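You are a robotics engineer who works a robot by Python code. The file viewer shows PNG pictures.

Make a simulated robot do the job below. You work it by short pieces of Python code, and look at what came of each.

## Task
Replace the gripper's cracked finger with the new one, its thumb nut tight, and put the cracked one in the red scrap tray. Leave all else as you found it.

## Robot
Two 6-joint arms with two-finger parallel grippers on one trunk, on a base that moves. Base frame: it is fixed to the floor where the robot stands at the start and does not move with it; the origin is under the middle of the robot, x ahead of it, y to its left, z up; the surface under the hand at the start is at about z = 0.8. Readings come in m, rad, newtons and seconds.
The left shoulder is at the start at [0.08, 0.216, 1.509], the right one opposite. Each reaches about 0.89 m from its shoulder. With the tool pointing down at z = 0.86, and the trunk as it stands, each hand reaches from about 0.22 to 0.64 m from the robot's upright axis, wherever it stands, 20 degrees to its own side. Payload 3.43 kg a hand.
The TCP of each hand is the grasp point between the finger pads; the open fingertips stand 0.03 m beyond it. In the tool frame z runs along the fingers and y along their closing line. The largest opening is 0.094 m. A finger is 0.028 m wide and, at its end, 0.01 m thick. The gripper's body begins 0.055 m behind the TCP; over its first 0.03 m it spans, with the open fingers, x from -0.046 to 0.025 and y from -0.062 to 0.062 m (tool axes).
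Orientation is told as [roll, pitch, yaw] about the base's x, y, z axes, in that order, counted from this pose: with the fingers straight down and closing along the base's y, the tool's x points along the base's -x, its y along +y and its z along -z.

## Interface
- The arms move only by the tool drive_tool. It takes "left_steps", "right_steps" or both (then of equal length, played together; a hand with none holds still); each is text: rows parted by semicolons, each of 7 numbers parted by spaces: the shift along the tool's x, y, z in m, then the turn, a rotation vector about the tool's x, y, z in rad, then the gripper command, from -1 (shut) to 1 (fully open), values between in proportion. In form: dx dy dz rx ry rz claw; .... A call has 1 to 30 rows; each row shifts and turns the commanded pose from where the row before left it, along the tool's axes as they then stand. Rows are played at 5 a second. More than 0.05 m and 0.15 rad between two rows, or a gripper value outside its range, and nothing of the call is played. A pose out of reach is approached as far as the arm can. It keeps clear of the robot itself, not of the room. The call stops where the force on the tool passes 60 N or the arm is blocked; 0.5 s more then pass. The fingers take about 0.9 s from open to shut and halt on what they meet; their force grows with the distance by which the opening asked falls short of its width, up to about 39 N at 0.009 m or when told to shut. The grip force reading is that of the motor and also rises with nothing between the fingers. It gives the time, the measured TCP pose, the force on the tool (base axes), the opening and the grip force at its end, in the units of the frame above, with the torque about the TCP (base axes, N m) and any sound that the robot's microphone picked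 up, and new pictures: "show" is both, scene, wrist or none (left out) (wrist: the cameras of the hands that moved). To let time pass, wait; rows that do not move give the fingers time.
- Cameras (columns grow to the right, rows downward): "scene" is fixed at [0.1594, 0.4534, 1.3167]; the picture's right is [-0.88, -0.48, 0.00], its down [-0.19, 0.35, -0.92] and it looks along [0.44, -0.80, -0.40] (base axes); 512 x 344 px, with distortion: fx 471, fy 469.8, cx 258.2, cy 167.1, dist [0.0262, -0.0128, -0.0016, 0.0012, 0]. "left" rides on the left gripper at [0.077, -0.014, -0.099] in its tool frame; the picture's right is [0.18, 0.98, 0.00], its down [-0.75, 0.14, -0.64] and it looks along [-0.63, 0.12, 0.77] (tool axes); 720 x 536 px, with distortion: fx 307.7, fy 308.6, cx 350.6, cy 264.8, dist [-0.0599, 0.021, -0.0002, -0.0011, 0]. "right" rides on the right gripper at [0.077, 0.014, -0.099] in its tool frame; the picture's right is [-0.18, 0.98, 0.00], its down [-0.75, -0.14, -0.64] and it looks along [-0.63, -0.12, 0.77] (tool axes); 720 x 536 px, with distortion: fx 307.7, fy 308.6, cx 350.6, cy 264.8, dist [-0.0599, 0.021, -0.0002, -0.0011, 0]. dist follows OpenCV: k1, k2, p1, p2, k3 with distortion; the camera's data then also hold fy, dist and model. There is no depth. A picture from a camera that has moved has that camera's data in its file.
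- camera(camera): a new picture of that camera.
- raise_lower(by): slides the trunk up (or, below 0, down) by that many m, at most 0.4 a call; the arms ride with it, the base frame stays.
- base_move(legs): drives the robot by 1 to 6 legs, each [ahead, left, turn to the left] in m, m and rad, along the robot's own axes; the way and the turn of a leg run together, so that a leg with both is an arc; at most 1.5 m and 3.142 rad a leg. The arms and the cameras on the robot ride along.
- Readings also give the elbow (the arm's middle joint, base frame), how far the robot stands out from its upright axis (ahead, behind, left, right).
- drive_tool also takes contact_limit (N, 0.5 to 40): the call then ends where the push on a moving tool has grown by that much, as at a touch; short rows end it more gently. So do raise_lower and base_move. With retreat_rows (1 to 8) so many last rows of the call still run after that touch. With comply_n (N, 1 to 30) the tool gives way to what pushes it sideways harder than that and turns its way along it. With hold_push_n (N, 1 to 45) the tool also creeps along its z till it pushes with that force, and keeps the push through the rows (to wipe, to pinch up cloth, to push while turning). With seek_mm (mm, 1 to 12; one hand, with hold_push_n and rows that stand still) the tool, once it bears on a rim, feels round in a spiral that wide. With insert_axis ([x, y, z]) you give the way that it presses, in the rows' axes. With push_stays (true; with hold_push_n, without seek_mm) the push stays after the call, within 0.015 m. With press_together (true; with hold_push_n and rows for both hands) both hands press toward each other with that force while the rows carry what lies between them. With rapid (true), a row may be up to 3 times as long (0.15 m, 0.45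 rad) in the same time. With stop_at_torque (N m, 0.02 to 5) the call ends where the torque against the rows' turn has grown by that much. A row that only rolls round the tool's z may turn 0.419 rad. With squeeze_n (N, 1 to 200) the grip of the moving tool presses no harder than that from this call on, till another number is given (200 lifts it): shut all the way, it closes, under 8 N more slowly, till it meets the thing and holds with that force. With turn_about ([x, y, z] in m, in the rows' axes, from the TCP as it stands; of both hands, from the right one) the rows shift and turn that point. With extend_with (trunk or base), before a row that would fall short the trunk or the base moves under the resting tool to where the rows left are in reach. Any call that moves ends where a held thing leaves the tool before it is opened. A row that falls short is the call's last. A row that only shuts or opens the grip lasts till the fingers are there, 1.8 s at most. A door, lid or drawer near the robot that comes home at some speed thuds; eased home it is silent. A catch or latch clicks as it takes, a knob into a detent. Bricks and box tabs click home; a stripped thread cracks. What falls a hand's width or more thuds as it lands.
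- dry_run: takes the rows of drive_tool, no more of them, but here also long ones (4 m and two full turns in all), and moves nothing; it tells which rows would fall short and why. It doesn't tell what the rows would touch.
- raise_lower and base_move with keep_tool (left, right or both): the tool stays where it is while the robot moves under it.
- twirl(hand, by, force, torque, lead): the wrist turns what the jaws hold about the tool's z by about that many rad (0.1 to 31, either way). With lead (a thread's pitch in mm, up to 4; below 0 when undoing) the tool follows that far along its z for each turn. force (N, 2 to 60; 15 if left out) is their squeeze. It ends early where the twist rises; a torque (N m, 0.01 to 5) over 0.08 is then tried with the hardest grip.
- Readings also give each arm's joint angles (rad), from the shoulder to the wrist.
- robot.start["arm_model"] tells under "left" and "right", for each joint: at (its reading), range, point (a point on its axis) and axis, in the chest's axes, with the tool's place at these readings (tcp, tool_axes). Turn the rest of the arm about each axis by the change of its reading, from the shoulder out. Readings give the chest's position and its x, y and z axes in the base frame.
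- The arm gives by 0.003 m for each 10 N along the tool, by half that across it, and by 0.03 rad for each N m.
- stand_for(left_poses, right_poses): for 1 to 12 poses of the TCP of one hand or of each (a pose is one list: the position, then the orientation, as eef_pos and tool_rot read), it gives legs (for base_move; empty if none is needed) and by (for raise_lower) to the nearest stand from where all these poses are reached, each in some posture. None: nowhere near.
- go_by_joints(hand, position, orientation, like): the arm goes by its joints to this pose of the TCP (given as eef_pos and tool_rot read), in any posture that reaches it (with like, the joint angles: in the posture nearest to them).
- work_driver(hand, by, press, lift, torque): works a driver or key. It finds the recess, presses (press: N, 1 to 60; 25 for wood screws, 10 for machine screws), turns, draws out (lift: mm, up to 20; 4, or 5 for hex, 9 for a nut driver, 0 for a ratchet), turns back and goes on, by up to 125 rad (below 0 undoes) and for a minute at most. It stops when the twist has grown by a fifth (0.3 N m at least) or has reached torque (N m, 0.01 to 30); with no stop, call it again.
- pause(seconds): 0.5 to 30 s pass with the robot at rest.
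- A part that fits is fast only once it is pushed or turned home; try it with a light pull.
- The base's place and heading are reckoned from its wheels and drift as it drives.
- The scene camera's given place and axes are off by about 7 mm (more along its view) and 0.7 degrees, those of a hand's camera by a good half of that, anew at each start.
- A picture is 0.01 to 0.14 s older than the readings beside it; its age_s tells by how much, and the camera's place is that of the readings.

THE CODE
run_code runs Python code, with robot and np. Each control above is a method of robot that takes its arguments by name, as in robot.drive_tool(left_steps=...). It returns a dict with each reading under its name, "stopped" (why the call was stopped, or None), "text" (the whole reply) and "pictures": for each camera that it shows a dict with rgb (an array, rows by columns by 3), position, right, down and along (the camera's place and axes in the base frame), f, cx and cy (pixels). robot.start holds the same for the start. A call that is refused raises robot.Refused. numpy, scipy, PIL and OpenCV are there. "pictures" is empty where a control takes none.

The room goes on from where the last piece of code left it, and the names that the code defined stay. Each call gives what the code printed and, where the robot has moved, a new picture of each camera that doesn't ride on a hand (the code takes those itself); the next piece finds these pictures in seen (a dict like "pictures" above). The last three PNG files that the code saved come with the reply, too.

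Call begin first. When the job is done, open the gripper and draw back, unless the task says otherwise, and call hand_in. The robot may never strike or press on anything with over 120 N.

Request:
begin()

```text
The code runs in /workdir/runs/start0.
time: 0.0
left_eef_pos: [0.6138, 0.0728, 1.0616]
left_tool_rot: [0.0, 0.0, 0.0]
left_contact_force: [0.7, 0.3, -0.1]
left_ft_torque: [0.0, 0.01, -0.02]
left_width: 0.0939
left_grasp_force: 0.1
left_joint angles: [-0.262, 0.6, 0.0, 1.204, 0.0, -1.805, 0.262]
left_elbow: [0.3095, 0.1553, 1.231]
right_eef_pos: [0.4649, -0.3972, 1.0605]
right_tool_rot: [-0.001, -0.001, 0.0]
right_contact_force: [-0.1, -0.2, 0.7]
right_ft_torque: [-0.05, 0.0, 0.01]
right_width: 0.0941
right_grasp_force: 0.0
right_joint angles: [0.438, 0.239, 0.0, 1.772, 0.0, -2.011, -0.438]
right_elbow: [0.1899, -0.2691, 1.1651]
trunk travel left (down, up): [-0.84, 0.0]
robot x, y, heading: [0.0006, 0.0006, 0.001]
stands out: [0.661, 0.332, 0.304, 0.458]
chest position: [0.0001, -0.0005, 1.5073]
chest axes: [[1.0, 0.0, -0.0003], [0.0, 1.0, 0.0001], [0.0003, -0.0001, 1.0]]
at 0 s; pictures: scene
```

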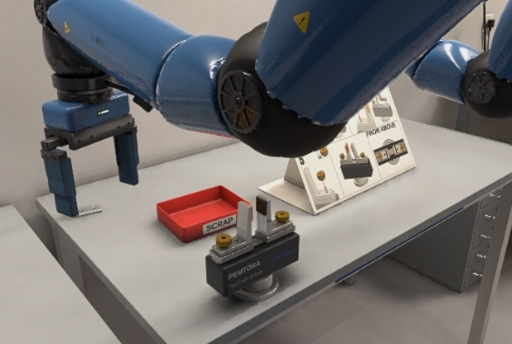

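```python
from PIL import Image
import json
print({k:(v if k not in('pictures','text') else None) for k,v in robot.start.items()})
def snap(cam,name=None,scale=1):
    r=robot.camera(camera=cam)
    p=r['pictures'][cam]
    im=Image.fromarray(p['rgb'])
    if scale!=1: im=im.resize((int(im.width*scale),int(im.height*scale)),Image.LANCZOS)
    im.save(name or cam+'.png')
    return p
ps=snap('scene',scale=2);pl=snap('left');pr=snap('right')
print({k:v for k,v in pl.items() if k!='rgb'})
```

```text
{'stopped': None, 'text': None, 'time': 0.0, 'left_eef_pos': [0.6138, 0.0728, 1.0616], 'left_tool_rot': [0.0, 0.0, 0.0], 'left_contact_force': [0.7, 0.3, -0.1], 'left_ft_torque': [0.0, 0.01, -0.02], 'left_width': 0.0939, 'left_grasp_force': 0.1, 'left_joint angles': [-0.262, 0.6, 0.0, 1.204, 0.0, -1.805, 0.262], 'left_elbow': [0.3095, 0.1553, 1.231], 'right_eef_pos': [0.4649, -0.3972, 1.0605], 'right_tool_rot': [-0.001, -0.001, 0.0], 'right_contact_force': [-0.1, -0.2, 0.7], 'right_ft_torque': [-0.05, 0.0, 0.01], 'right_width': 0.0941, 'right_grasp_force': 0.0, 'right_joint angles': [0.438, 0.239, 0.0, 1.772, 0.0, -2.011, -0.438], 'right_elbow': [0.1899, -0.2691, 1.1651], 'trunk travel left (down, up)': [-0.84, 0.0], 'robot x, y, heading': [0.0006, 0.0006, 0.001], 'stands out': [0.661, 0.332, 0.304, 0.458], 'chest position': [0.0001, -0.0005, 1.5073], 'chest axes': [[1.0, 0.0, -0.0003], [0.0, 1.0, 0.0001], [0.0003, -0.0001, 1.0]], 'pictures': None, 'arm_model': {'left': {'at': [-0.2611, 0.60092, 0.0, 1.20375, 0.0, -1.80467, 0.26093], 'range': [[-1.8675, 1.8675], [-1.15192, 2.16421], [0.0, 0.0], [0.03491, 2.56563], [-2.86234, 2.86234], [-2.00713, 2.00713], [-3.00197, 3.00197]], 'point': [[0.0796, 0.2157, 0.1021], [0.0796, 0.2157, 0.0002], [0.139, 0.1999, -0.0894], [0.3072, 0.155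, -0.2777], [0.411, 0.1272, -0.2901], [0.6139, 0.073, -0.24], [0.6139, 0.073, -0.31]], 'axis': [[-0.0003, 0.0001, 1.0], [-0.2581, -0.9661, 0.0], [0.0, 0.0, 0.0], [-0.2581, -0.9661, 0.0], [-0.9397, 0.251, -0.2321], [-0.2581, -0.9661, 0.0], [-0.0003, 0.0, 1.0]], 'slides': [False, False, False, False, False, False, False], 'tcp': [0.614, 0.073, -0.445], 'tool_axes': [[-1.0, 0.0, -0.0003], [0.0, 1.0, 0.0], [0.0003, 0.0, -1.0]]}, 'right': {'at': [0.43843, 0.23911, 0.0, 1.77133, 0.0, -2.00992, -0.43825], 'range': [[-1.8675, 1.8675], [-1.15192, 2.16421], [0.0, 0.0], [0.03491, 2.56563], [-2.86234, 2.86234], [-2.00713, 2.00713], [-3.00197, 3.00197]], 'point': [[0.0796, -0.2155, 0.1021], [0.0796, -0.2155, 0.0002], [0.103, -0.2265, -0.1054], [0.19, -0.2673, -0.3431], [0.2875, -0.313, -0.3333], [0.4644, -0.3959, -0.2413], [0.4644, -0.3959, -0.3113]], 'axis': [[0.0003, -0.0001, -1.0], [-0.4245, -0.9054, 0.0], [0.0, 0.0, 0.0], [-0.4245, -0.9054, 0.0], [0.8192, -0.3841, 0.4258], [-0.4245, -0.9054, 0.0], [0.0006, -0.0003, -1.0]], 'slides': [False, False, False, False, False, False, False], 'tcp': [0.4645, -0.396, -0.4463], 'tool_axes': [[-1.0, 0.0001, -0.0006], [0.0001, 1.0, -0.0003], [0.0006, -0.0003, -1.0]]}}}
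{'position': array([0.5368, 0.0562, 1.1605]), 'right': array([-1.845e-01,  9.828e-01, -3.000e-04]), 'down': array([0.7537, 0.1417, 0.6418]), 'along': array([ 0.6308,  0.1181, -0.7669]), 'f': 307.7, 'cx': 350.6, 'cy': 264.8, 'fy': 308.6, 'dist': array([-0.0599,  0.021 , -0.0002, -0.0011,  0.    ]), 'model': 'radial', 'age_s': 0.044}
at 0 s; pictures: scene.png, left.png, right.png
```

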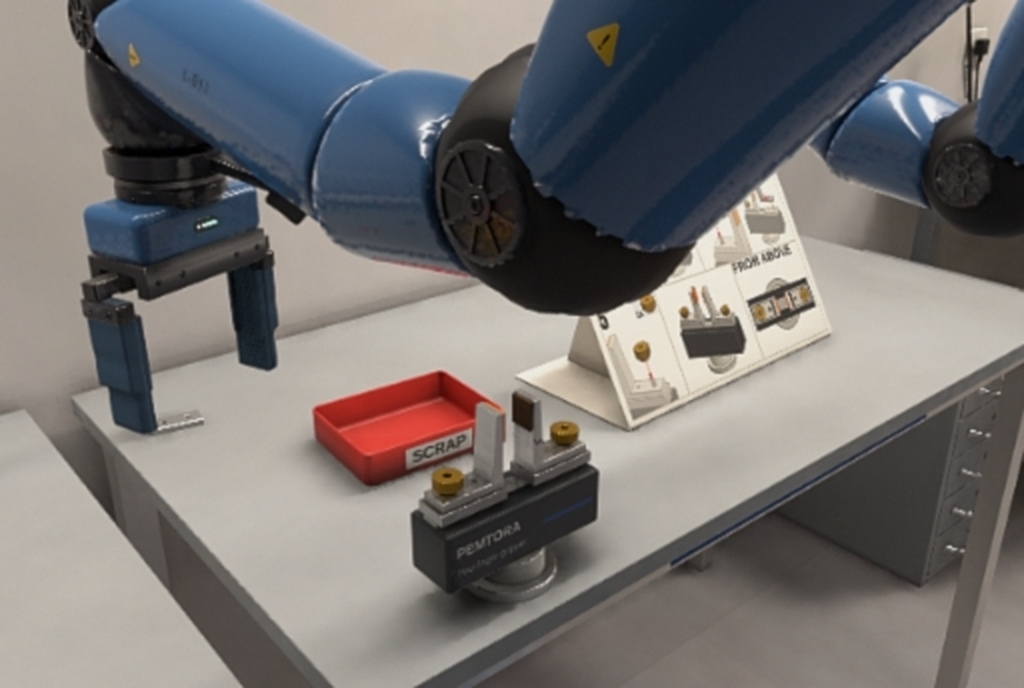

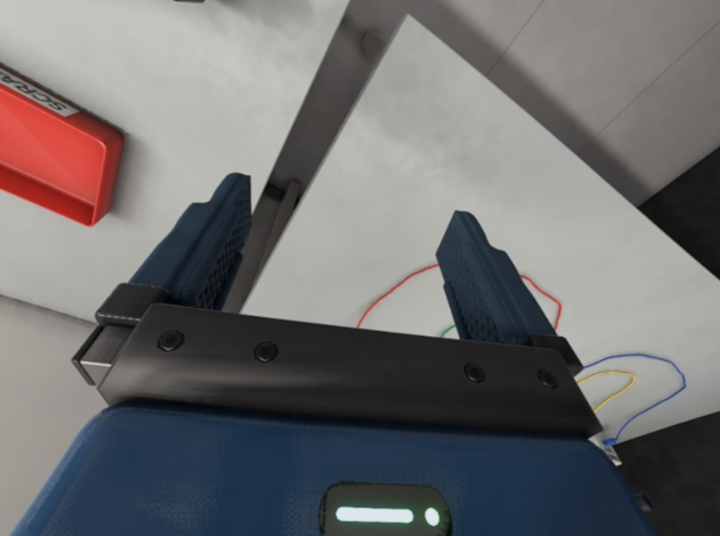

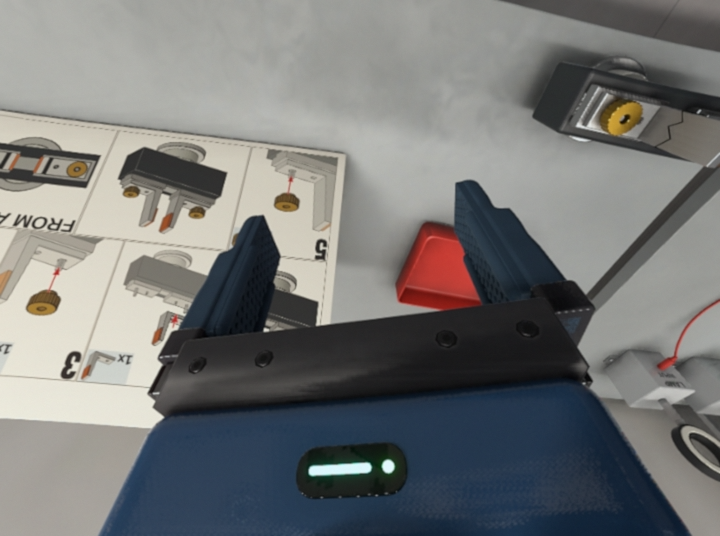

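```python
import cv2
from scipy.spatial.transform import Rotation as Rot
R0=np.diag([-1.,1,-1])
def Rof(rpy): return Rot.from_euler('xyz',rpy).as_matrix()@R0
def rpyof(R): return Rot.from_matrix(R@R0.T).as_euler('xyz')
def Kof(p): return np.array([[p['f'],0,p['cx']],[0,p.get('fy',p['f']),p['cy']],[0,0,1]])
def ray(p,u,v):
    x=cv2.undistortPoints(np.array([[[u,v]]],float),Kof(p),np.array(p['dist'],float))[0,0]
    d=x[0]*np.array(p['right'])+x[1]*np.array(p['down'])+np.array(p['along'])
    return np.array(p['position']),d/np.linalg.norm(d)
def onz(p,u,v,z):
    o,d=ray(p,u,v); return o+d*(z-o[2])/d[2]
def proj(p,X):
    X=np.atleast_2d(X)-p['position']
    Y=np.stack([X@p['right'],X@p['down'],X@p['along']],1)
    return cv2.projectPoints(Y,np.zeros(3),np.zeros(3),Kof(p),np.array(p['dist'],float))[0][:,0]
def tri(obs):
    A=np.zeros((3,3));b=np.zeros(3);rs=[]
    for p,u,v in obs:
        o,d=ray(p,u,v);M=np.eye(3)-np.outer(d,d);A+=M;b+=M@o;rs.append((o,M))
    X=np.linalg.solve(A,b)
    return X,[round(float(np.linalg.norm(M@(X-o)))*1000,1) for o,M in rs]
np.set_printoptions(precision=4,suppress=True)
print('nut near cracked',tri([(ps,282,215),(pr,622,117)]))
print('tray corner',tri([(ps,220,186),(pr,397,285)]))
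for n,(u,v) in dict(base=(255,288),new=(88,210),trayc=(205,215),card1=(315,214),card2=(415,166),tabcorner=(36,198),nl=(224,240)).items(): print(n,onz(ps,u,v,0.8))
Image.fromarray(pr['rgb'][::-1,::-1]).resize((1440,1072),Image.LANCZOS).save('right.png')
```

```text
nut near cracked (array([ 0.4762, -0.1942,  0.9183]), [6.9, 6.9])
tray corner (array([ 0.7136, -0.3727,  0.8357]), [4.8, 4.8])
base [ 0.4859 -0.1266  0.8   ]
new [ 0.9563 -0.1885  0.8   ]
trayc [ 0.7098 -0.2978  0.8   ]
card1 [ 0.4964 -0.421   0.8   ]
card2 [ 0.3601 -0.8079  0.8   ]
tabcorner [ 1.1107 -0.1715  0.8   ]
nl [ 0.6164 -0.2308  0.8   ]
at 0 s; pictures: right.png
```

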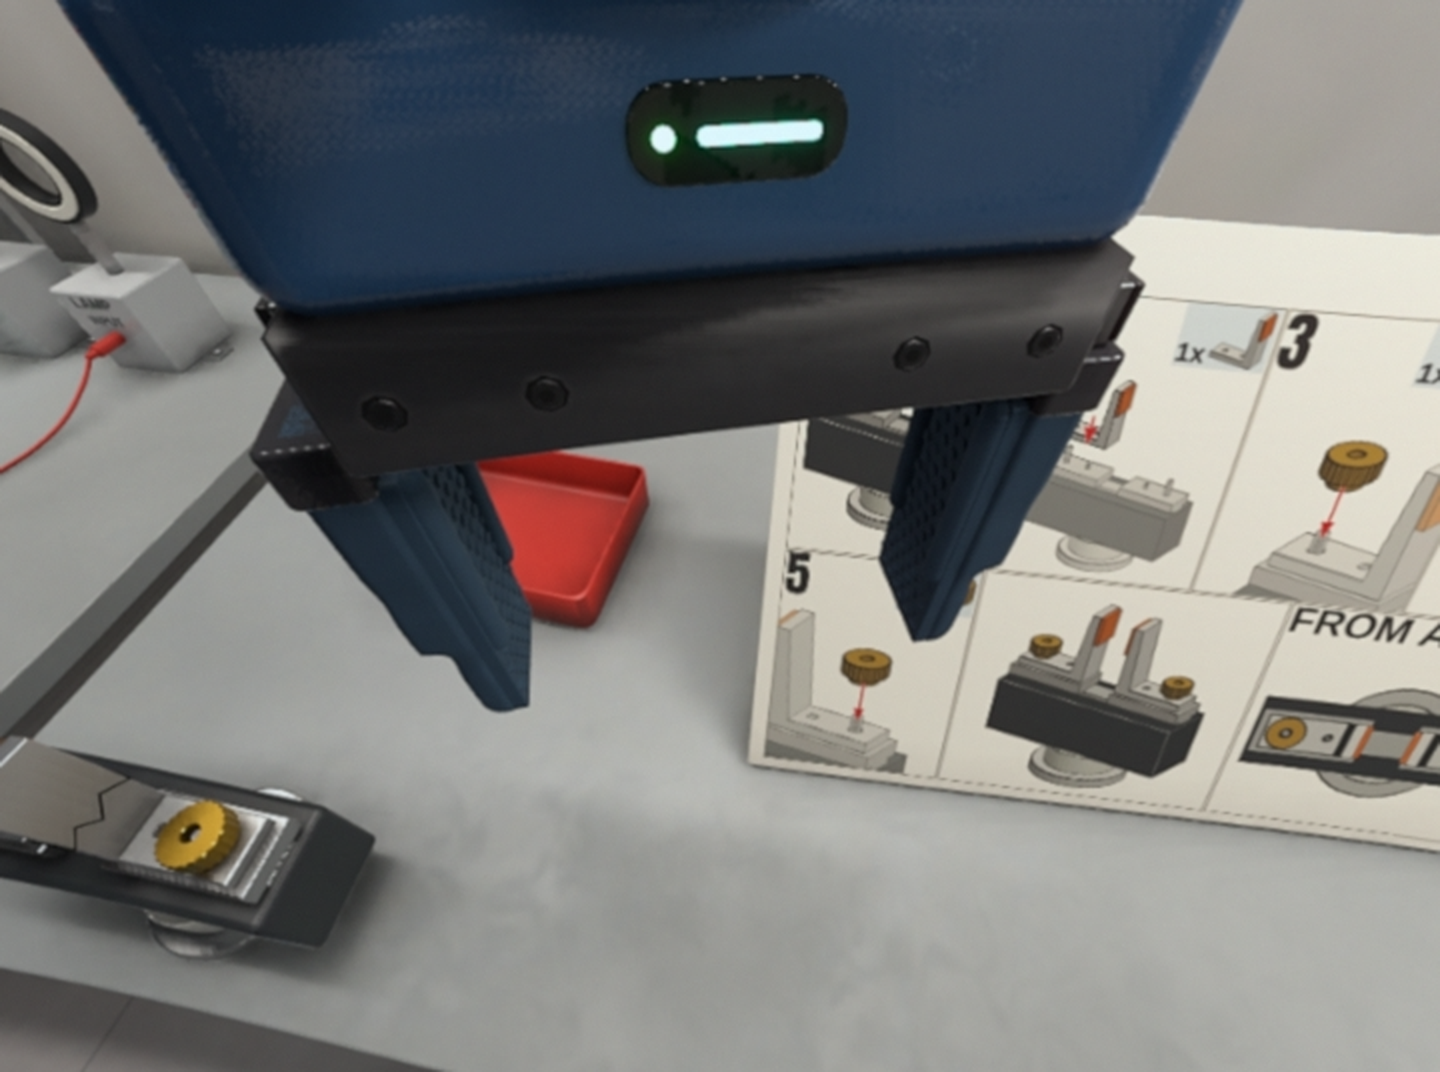

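```python
print(onz(pr,345,153,.8),onz(pr,0,111,.8), onz(pr,500,2,.8),onz(pr,715,50,.8))
S={'last':robot.start}
CL={'left':1.0,'right':1.0}
def upd(r):
    if 'left_eef_pos' in r: S['last']=r
    return r
def pose(h):
    r=S['last']; return np.array(r[h+'_eef_pos']),Rof(r[h+'_tool_rot'])
def mkrows(p0,Ra,p1,Rb,claw,step=0.04,rstep=0.12,n=None):
    rv=Rot.from_matrix(Ra.T@Rb).as_rotvec()
    if n is None: n=max(1,int(np.ceil(max(np.linalg.norm(p1-p0)/step,np.linalg.norm(rv)/rstep))))
    rows=[];R=Ra.copy()
    for i in range(n):
        d=R.T@((p1-p0)/n); rows.append(list(d)+list(rv/n)+[claw]); R=R@Rot.from_rotvec(rv/n).as_matrix()
    return rows
def txt(rows): return '; '.join(' '.join('%.6f'%x for x in r) for r in rows)
def rep(r,h):
    print(h,'t',r['time'],'pos',r[h+'_eef_pos'],'rot',r[h+'_tool_rot'],'F',r[h+'_contact_force'],'T',r[h+'_ft_torque'],'w',r[h+'_width'],'g',r[h+'_grasp_force'],'stop:',r['stopped'])
def drive(h,rows,**kw):
    r=upd(robot.drive_tool(**{h+'_steps':txt(rows)},**kw)); CL[h]=rows[-1][6]; return r
def moveto(h,p=None,R=None,claw=None,step=0.04,rstep=0.12,quiet=False,**kw):
    p0,Ra=pose(h)
    p=p0 if p is None else np.array(p,float); R=Ra if R is None else R
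    claw=CL[h] if claw is None else claw
    rows=mkrows(p0,Ra,p,R,claw,step,rstep)
    for i in range(0,len(rows),30):
        r=drive(h,rows[i:i+30],**kw)
        if r['stopped']: break
    if not quiet: rep(r,h)
    return r
def dry(h,p,R):
    p0,Ra=pose(h)
    rows=mkrows(p0,Ra,np.array(p,float),R,CL[h],0.1,0.3)
    print(robot.dry_run(**{h+'_steps':txt(rows)})['text'])
def look(h,name=None,scale=2,crop=None):
    p=robot.camera(camera=h)['pictures'][h]
    a=p['rgb']
    im=Image.fromarray(a if h=='scene' else a[::-1,::-1])
    im=im.resize((int(im.width*scale),int(im.height*scale)),Image.LANCZOS); im.save(name or h+'.png')
    return p
dry('right',[0.40,-0.52,1.12],Rof([0,-0.6,-0.3]))
```

```text
[ 0.5158 -0.4129  0.8   ] [ 0.3956 -0.7791  0.8   ] [ 0.404  -0.2457  0.8   ] [ 0.4811 -0.032   0.8   ]
every row is in reach
at 0 s; pictures: scene
```

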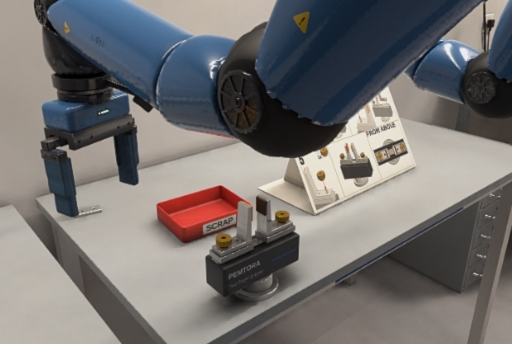

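```python
moveto('right',[0.38,-0.42,1.12])
moveto('right',[0.35,-0.56,1.08],Rof([0,-0.6,-0.45]))
p1=look('right')
```

```text
right t 0.4 pos [0.4629, -0.3971, 1.0626] rot [-0.001, -0.001, 0.0] F [-0.4, -0.1, 0.4] T [-0.01, 0.02, 0.02] w 0.0941 g 0.0 stop: None
right t 2.4 pos [0.3501, -0.5615, 1.0773] rot [0.0, -0.605, -0.452] F [0.2, 0.9, -0.7] T [0.01, 0.0, -0.01] w 0.0941 g 0.1 stop: None
at 2 s; pictures: scene, right.png
```

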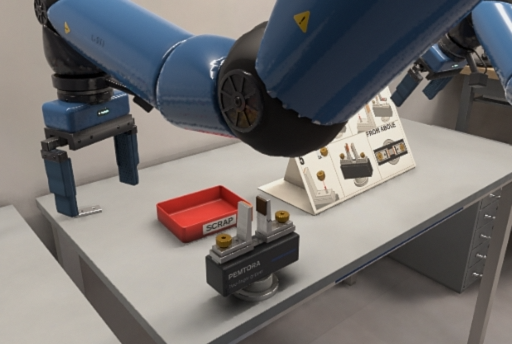

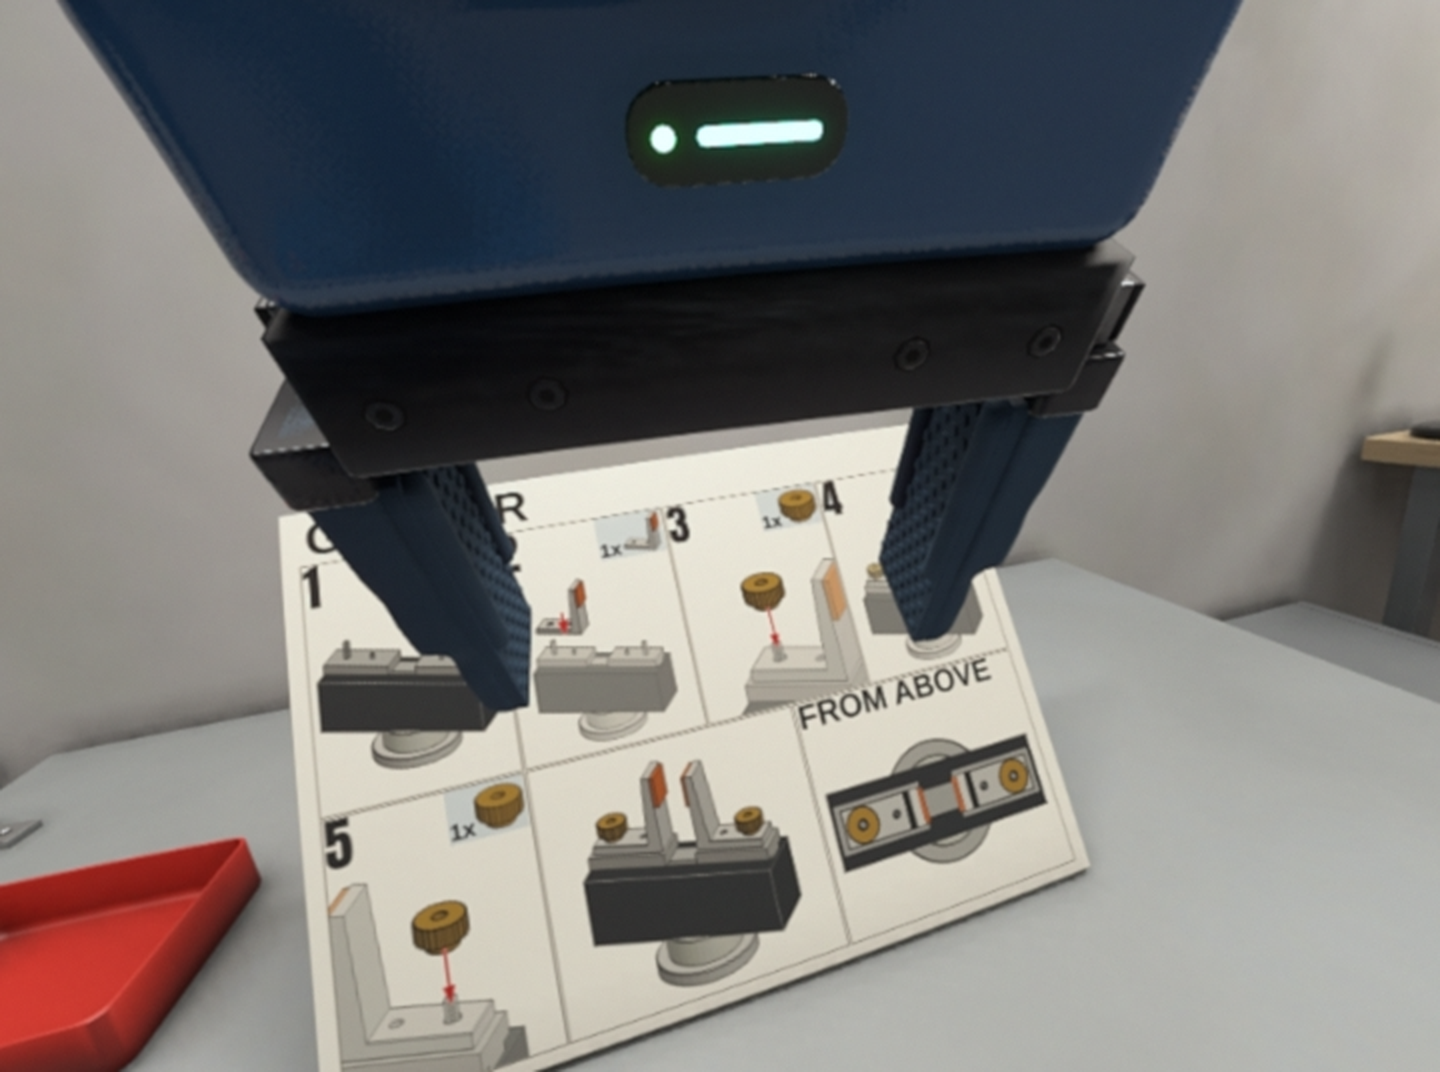

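```python
def rep(r,h):
    print(h,'t',r['time'],'pos',r[h+'_eef_pos'],'rot',r[h+'_tool_rot'],'F',r[h+'_contact_force'],'T',r[h+'_ft_torque'],'w',r[h+'_width'],'g',r[h+'_grasp_force'],'stop:',r['stopped'])
    keys=[k for k in r if k not in('text','pictures')]
    for l in r['text'].split('\n'):
        if not any(l.startswith(k) for k in robot.start): print('   >',l)
print(S['last']['text'])
dry('left',[0.80,-0.08,1.08],Rof([0,-0.8,-0.4]))
dry('left',[0.75,-0.08,1.08],Rof([0,-0.8,-0.4]))
```

```text
time: 2.4
left_eef_pos: [0.6141, 0.0725, 1.0612]
left_tool_rot: [0.0, 0.0, 0.0]
left_contact_force: [-0.7, -1.0, -0.7]
left_ft_torque: [-0.02, 0.01, 0.02]
left_width: 0.0939
left_grasp_force: 0.0
left_joint angles: [-0.262, 0.602, 0.0, 1.201, 0.0, -1.803, 0.262]
left_elbow: [0.3051, 0.154, 1.2318]
right_eef_pos: [0.3501, -0.5615, 1.0773]
right_tool_rot: [0.0, -0.605, -0.452]
right_contact_force: [0.2, 0.9, -0.7]
right_ft_torque: [0.01, 0.0, -0.01]
right_width: 0.0941
right_grasp_force: 0.1
right_joint angles: [1.063, -0.009, 0.0, 2.016, 0.335, -1.496, -0.552]
right_elbow: [0.0961, -0.2469, 1.1449]
right joints allow a turn about the tool's z of: [3.491, -2.443]
trunk travel left (down, up): [-0.84, 0.0]
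robot x, y, heading: [0.0006, 0.0006, 0.001]
stands out: [0.662, 0.332, 0.304, 0.625]
chest position: [0.0002, -0.0008, 1.5073]
chest axes: [[1.0, 0.0, -0.0003], [0.0, 1.0, 0.0003], [0.0003, -0.0003, 1.0]]
left hand would fall short: row 3 (row 3: the arm is stretched; short by 0.01 m and 0.035 rad; the last pose is in reach with the trunk moved by -0.05 m; with extend_with the robot looks for a place from which the rows are in reach)
every row is in reach
at 2 s; pictures: scene
```

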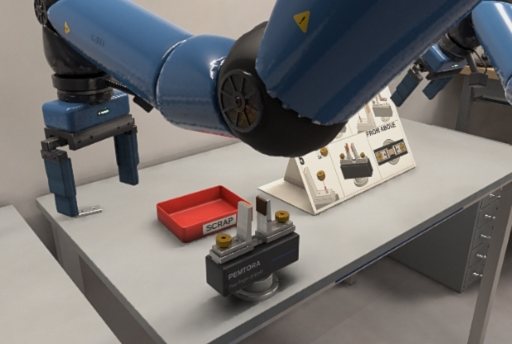

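```python
moveto('left',[0.76,-0.08,1.07],Rof([0,-0.7,-0.4]))
p2=look('left')
```

```text
left t 4.4 pos [0.7609, -0.0779, 1.0719] rot [-0.005, -0.696, -0.393] F [0.9, -0.5, -0.3] T [-0.04, 0.04, 0.01] w 0.0939 g 0.1 stop: None
   > left joints allow a turn about the tool's z of: [2.967, -2.967]
at 4 s; pictures: scene, left.png
```

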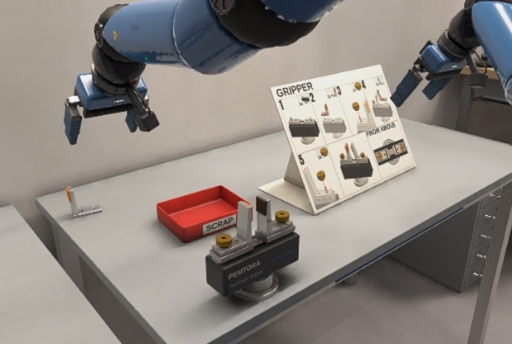

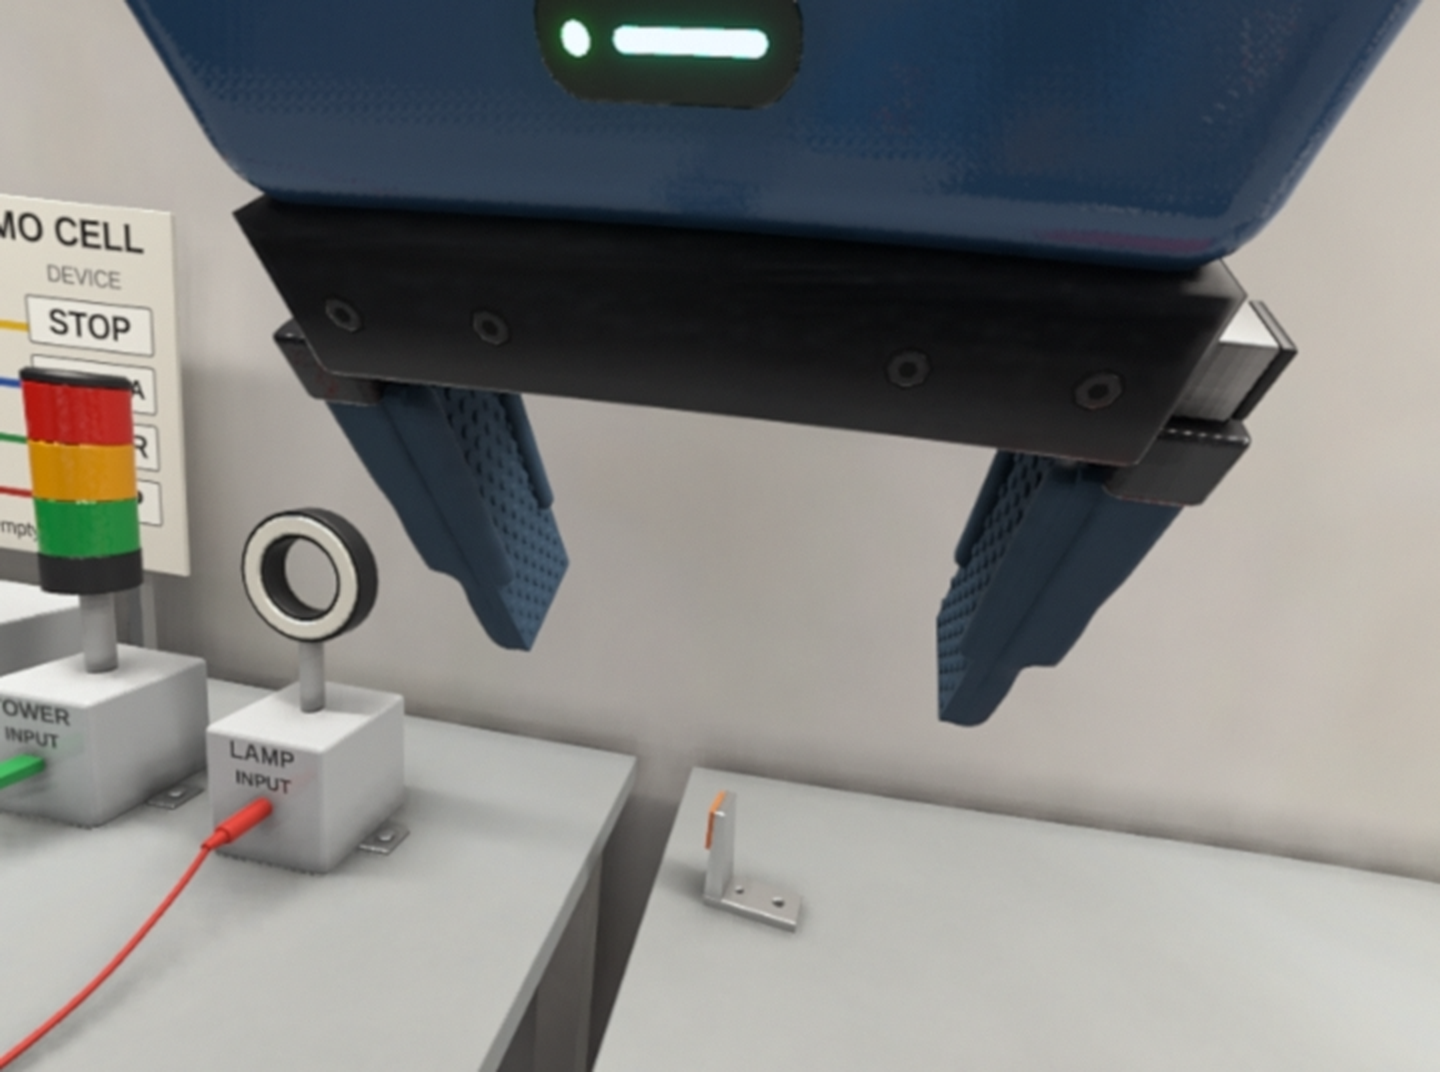

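```python
def U(p,u,v,s=2): return (p,719-((u+.5)/s-.5),535-((v+.5)/s-.5))
for n,(u,v) in dict(c1=(704,903),c2=(795,931),tab=(693,768),tabe=(596,1070),tab2=(1435,882)).items(): print(n,onz(*U(p2,u,v),0.8))
sc=seen['scene']
print(tri([U(p2,722,792),(sc,69,187)]),tri([U(p2,795,928),(sc,102,211)]))
dry('left',[0.56,-0.10,1.08],Rof([0,0,-0.35]))
dry('left',[0.53,-0.13,1.06],Rof([0,0.1,-0.35]))
```

```text
c1 [ 0.963  -0.1451  0.8   ]
c2 [ 0.934  -0.1968  0.8   ]
tab [ 1.118  -0.1669  0.8   ]
tabe [ 0.8675 -0.0739  0.8   ]
tab2 [ 0.9061 -0.762   0.8   ]
(array([ 0.9566, -0.1472,  0.8793]), [4.4, 4.4]) (array([ 0.9274, -0.1972,  0.803 ]), [4.8, 4.8])
every row is in reach
every row is in reach
at 4 s; pictures: scene
```

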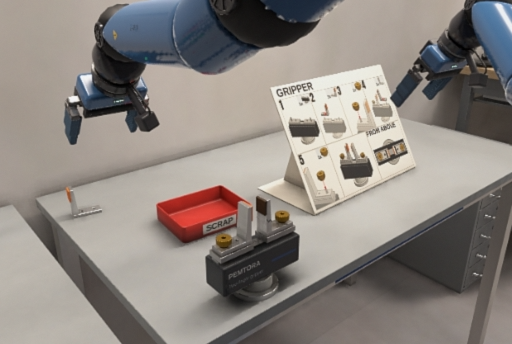

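```python
moveto('left',[0.56,-0.13,1.07],Rof([0,0,-0.35]))
p3=look('left')
```

```text
left t 5.9 pos [0.5578, -0.132, 1.0679] rot [0.007, -0.009, -0.353] F [-0.3, -0.2, -0.6] T [0.01, -0.01, -0.02] w 0.0939 g 0.1 stop: None
   > left joints allow a turn about the tool's z of: [3.142, -2.618]
at 6 s; pictures: scene, left.png
```

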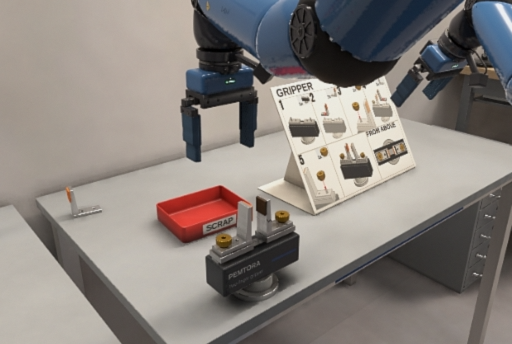

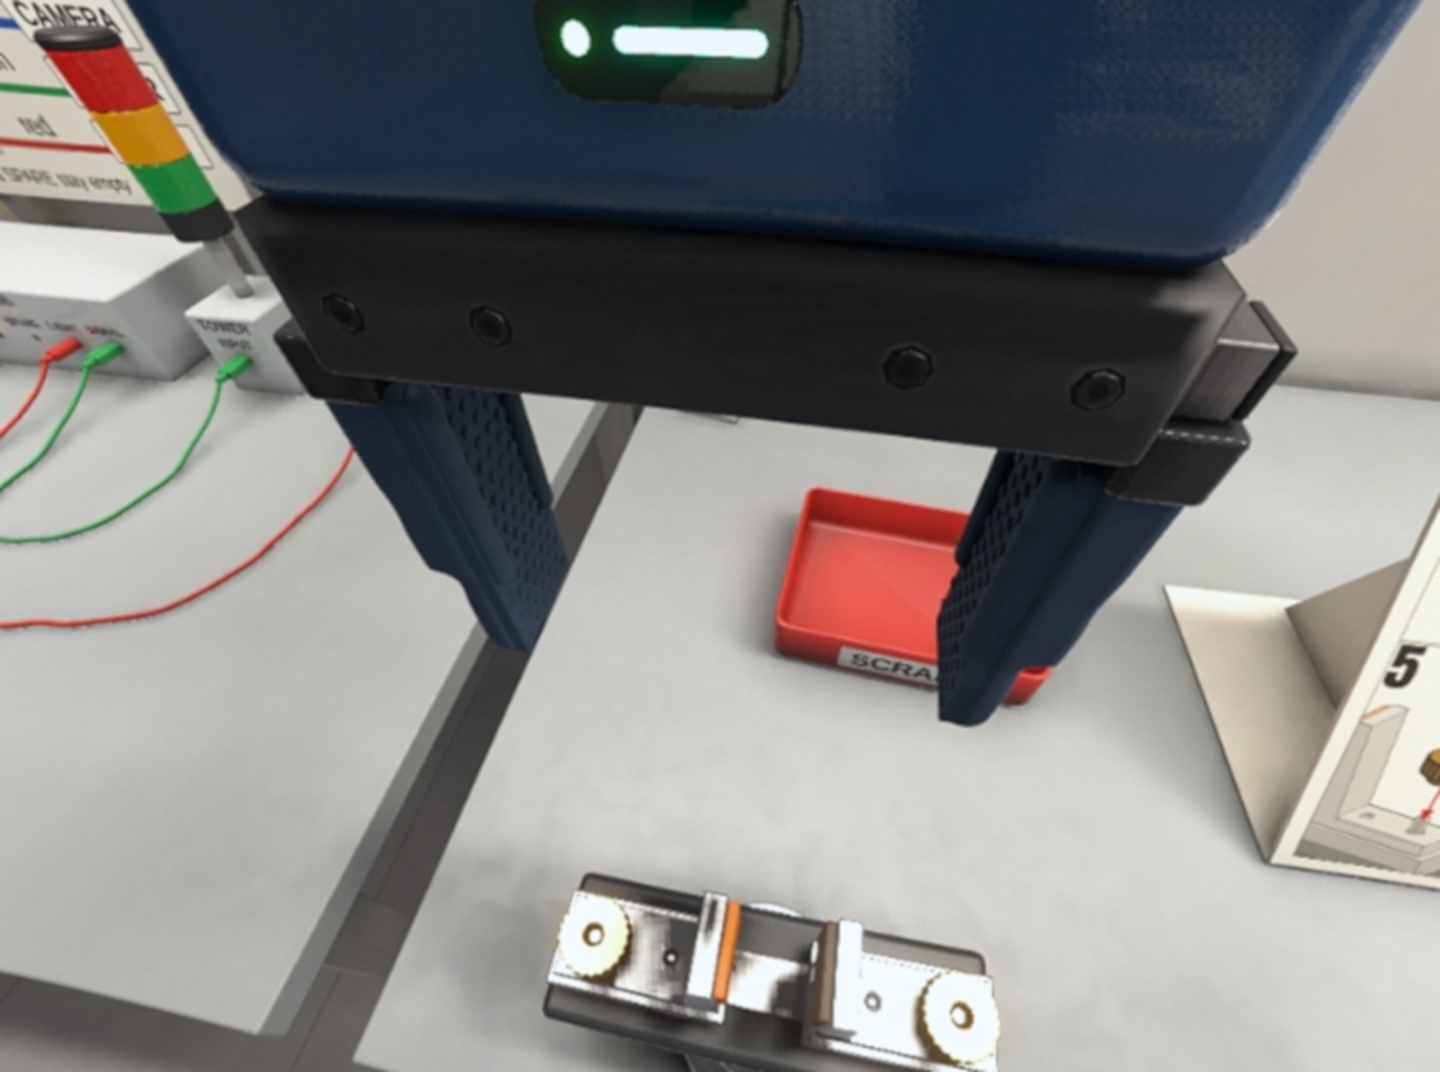

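```python
print('nutR',tri([U(p3,961,1016),(sc,282,213),(pr,622,118)]))
print('nutL',tri([U(p3,594,934),(sc,224,238)]))
print('bladeR top',tri([U(p3,848,975),(sc,264,197)]))
print('table corner',onz(*U(p3,355,1060),.8),onz(*U(p3,260,1033),.8))
V={'left':[],'right':[]}
def view(h,save=True):
    r=robot.camera(camera=h); p=r['pictures'][h]
    p['tcp'],p['R']=pose(h)
    V[h].append(p)
    if save:
        im=Image.fromarray(p['rgb'][::-1,::-1]).resize((1440,1072),Image.LANCZOS); im.save('%s%d.png'%(h,len(V[h])-1))
    return p
view('left',False)
moveto('left',[0.49,-0.14,1.06],Rof([0,0,-0.35]));view('left')
moveto('left',[0.48,-0.15,1.06],Rof([0,0,-1.9]));view('left')
```

```text
nutR (array([ 0.4768, -0.1935,  0.9202]), [2.5, 6.9, 6.3])
nutL (array([ 0.5176, -0.0765,  0.9199]), [3.7, 3.7])
bladeR top (array([ 0.4883, -0.1534,  0.9643]), [4.3, 4.3])
table corner [0.5067 0.06   0.8   ] [0.5245 0.1078 0.8   ]
left t 7.5 pos [0.4899, -0.1393, 1.0626] rot [-0.006, 0.004, -0.352] F [0.1, 0.1, -0.2] T [0.0, 0.01, -0.02] w 0.0939 g 0.1 stop: None
   > left joints allow a turn about the tool's z of: [3.316, -2.618]
left t 10.6 pos [0.4811, -0.1506, 1.0585] rot [-0.001, 0.005, -1.894] F [1.1, -0.4, -0.2] T [0.0, -0.01, 0.0] w 0.0939 g 0.1 stop: None
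   > left joints allow a turn about the tool's z of: [1.745, -4.014]
at 11 s; pictures: scene, left1.png, left2.png
```

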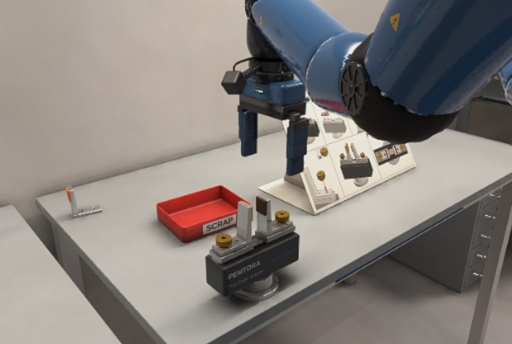

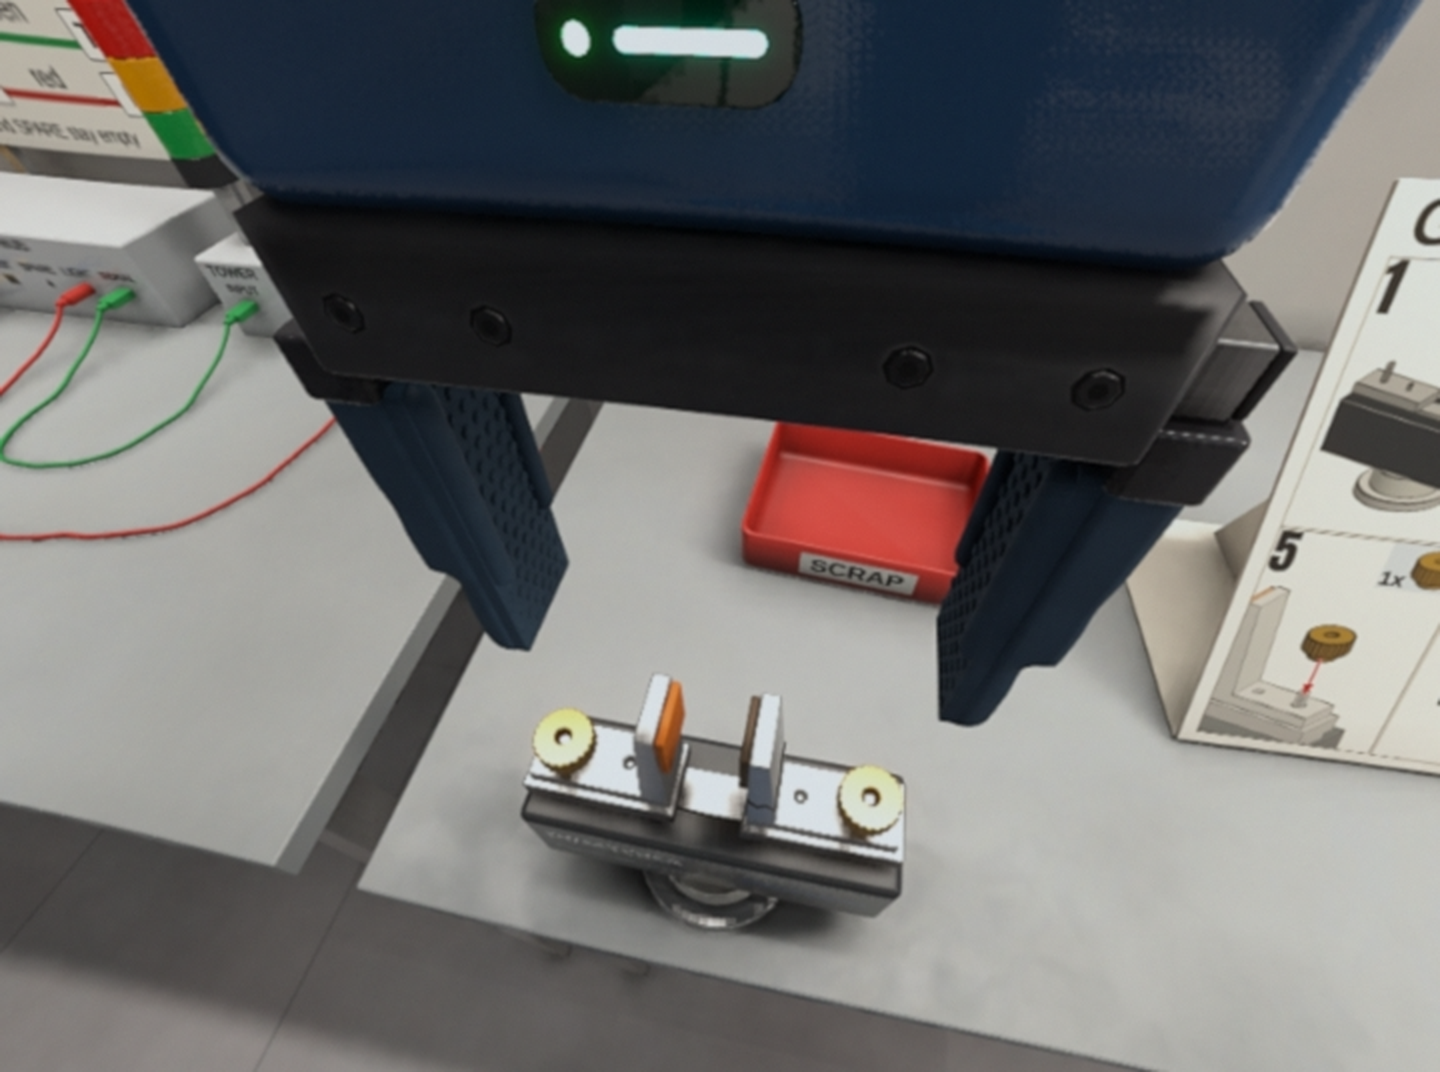

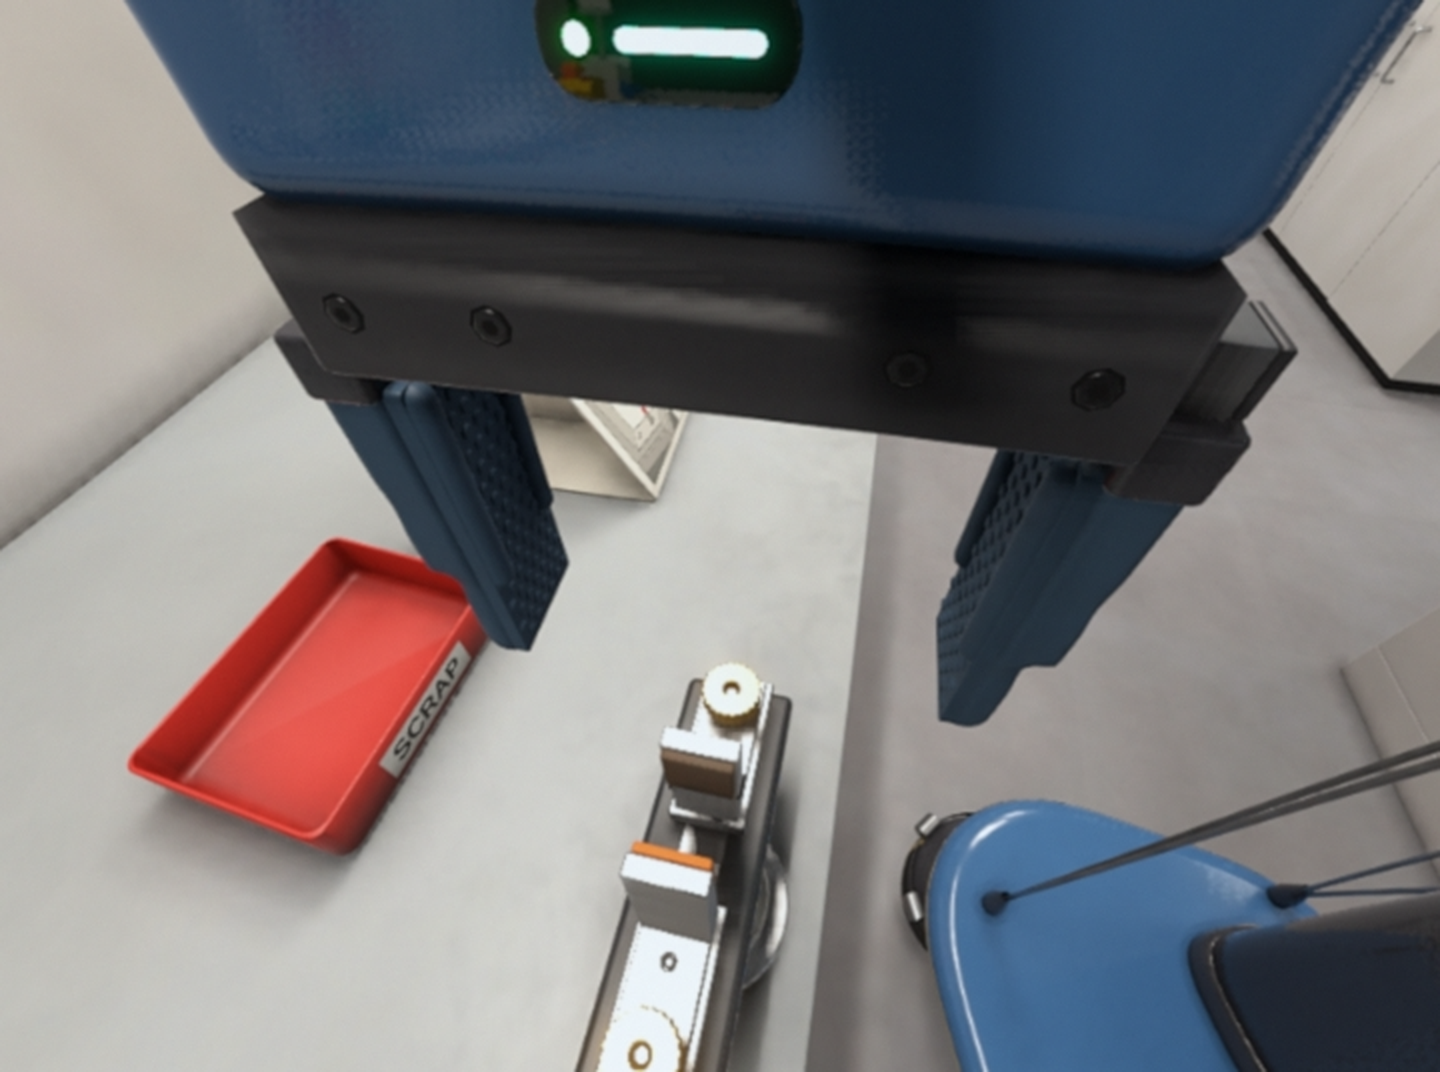

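```python
moveto('left',[0.49,-0.13,1.06],Rof([0,0,-3.1]));view('left')
moveto('left',[0.49,-0.13,1.06],Rof([0,0,-1.2]),quiet=True)
moveto('left',[0.50,-0.14,1.06],Rof([0,0,1.2]));view('left')
moveto('left',[0.50,-0.14,1.06],Rof([0,0,2.3]));view('left')
```

```text
left t 13.4 pos [0.4888, -0.1283, 1.0611] rot [0.002, 0.002, -3.101] F [0.5, 0.0, -0.3] T [-0.03, -0.01, 0.02] w 0.0939 g 0.0 stop: None
   > left joints allow a turn about the tool's z of: [0.524, -5.411]
left t 21.3 pos [0.5002, -0.1402, 1.0613] rot [-0.004, -0.002, 1.197] F [0.2, 0.0, -0.1] T [-0.02, 0.02, -0.02] w 0.0939 g 0.1 stop: None
   > left joints allow a turn about the tool's z of: [4.887, -1.047]
left t 23.7 pos [0.5007, -0.141, 1.059] rot [0.006, 0.005, 2.299] F [-0.4, 0.6, -0.1] T [0.05, 0.02, 0.0] w 0.0939 g 0.2 stop: None
   > left joints allow a turn about the tool's z of: [5.934, 0.0]
at 24 s; pictures: scene, left3.png, left4.png, left5.png
```

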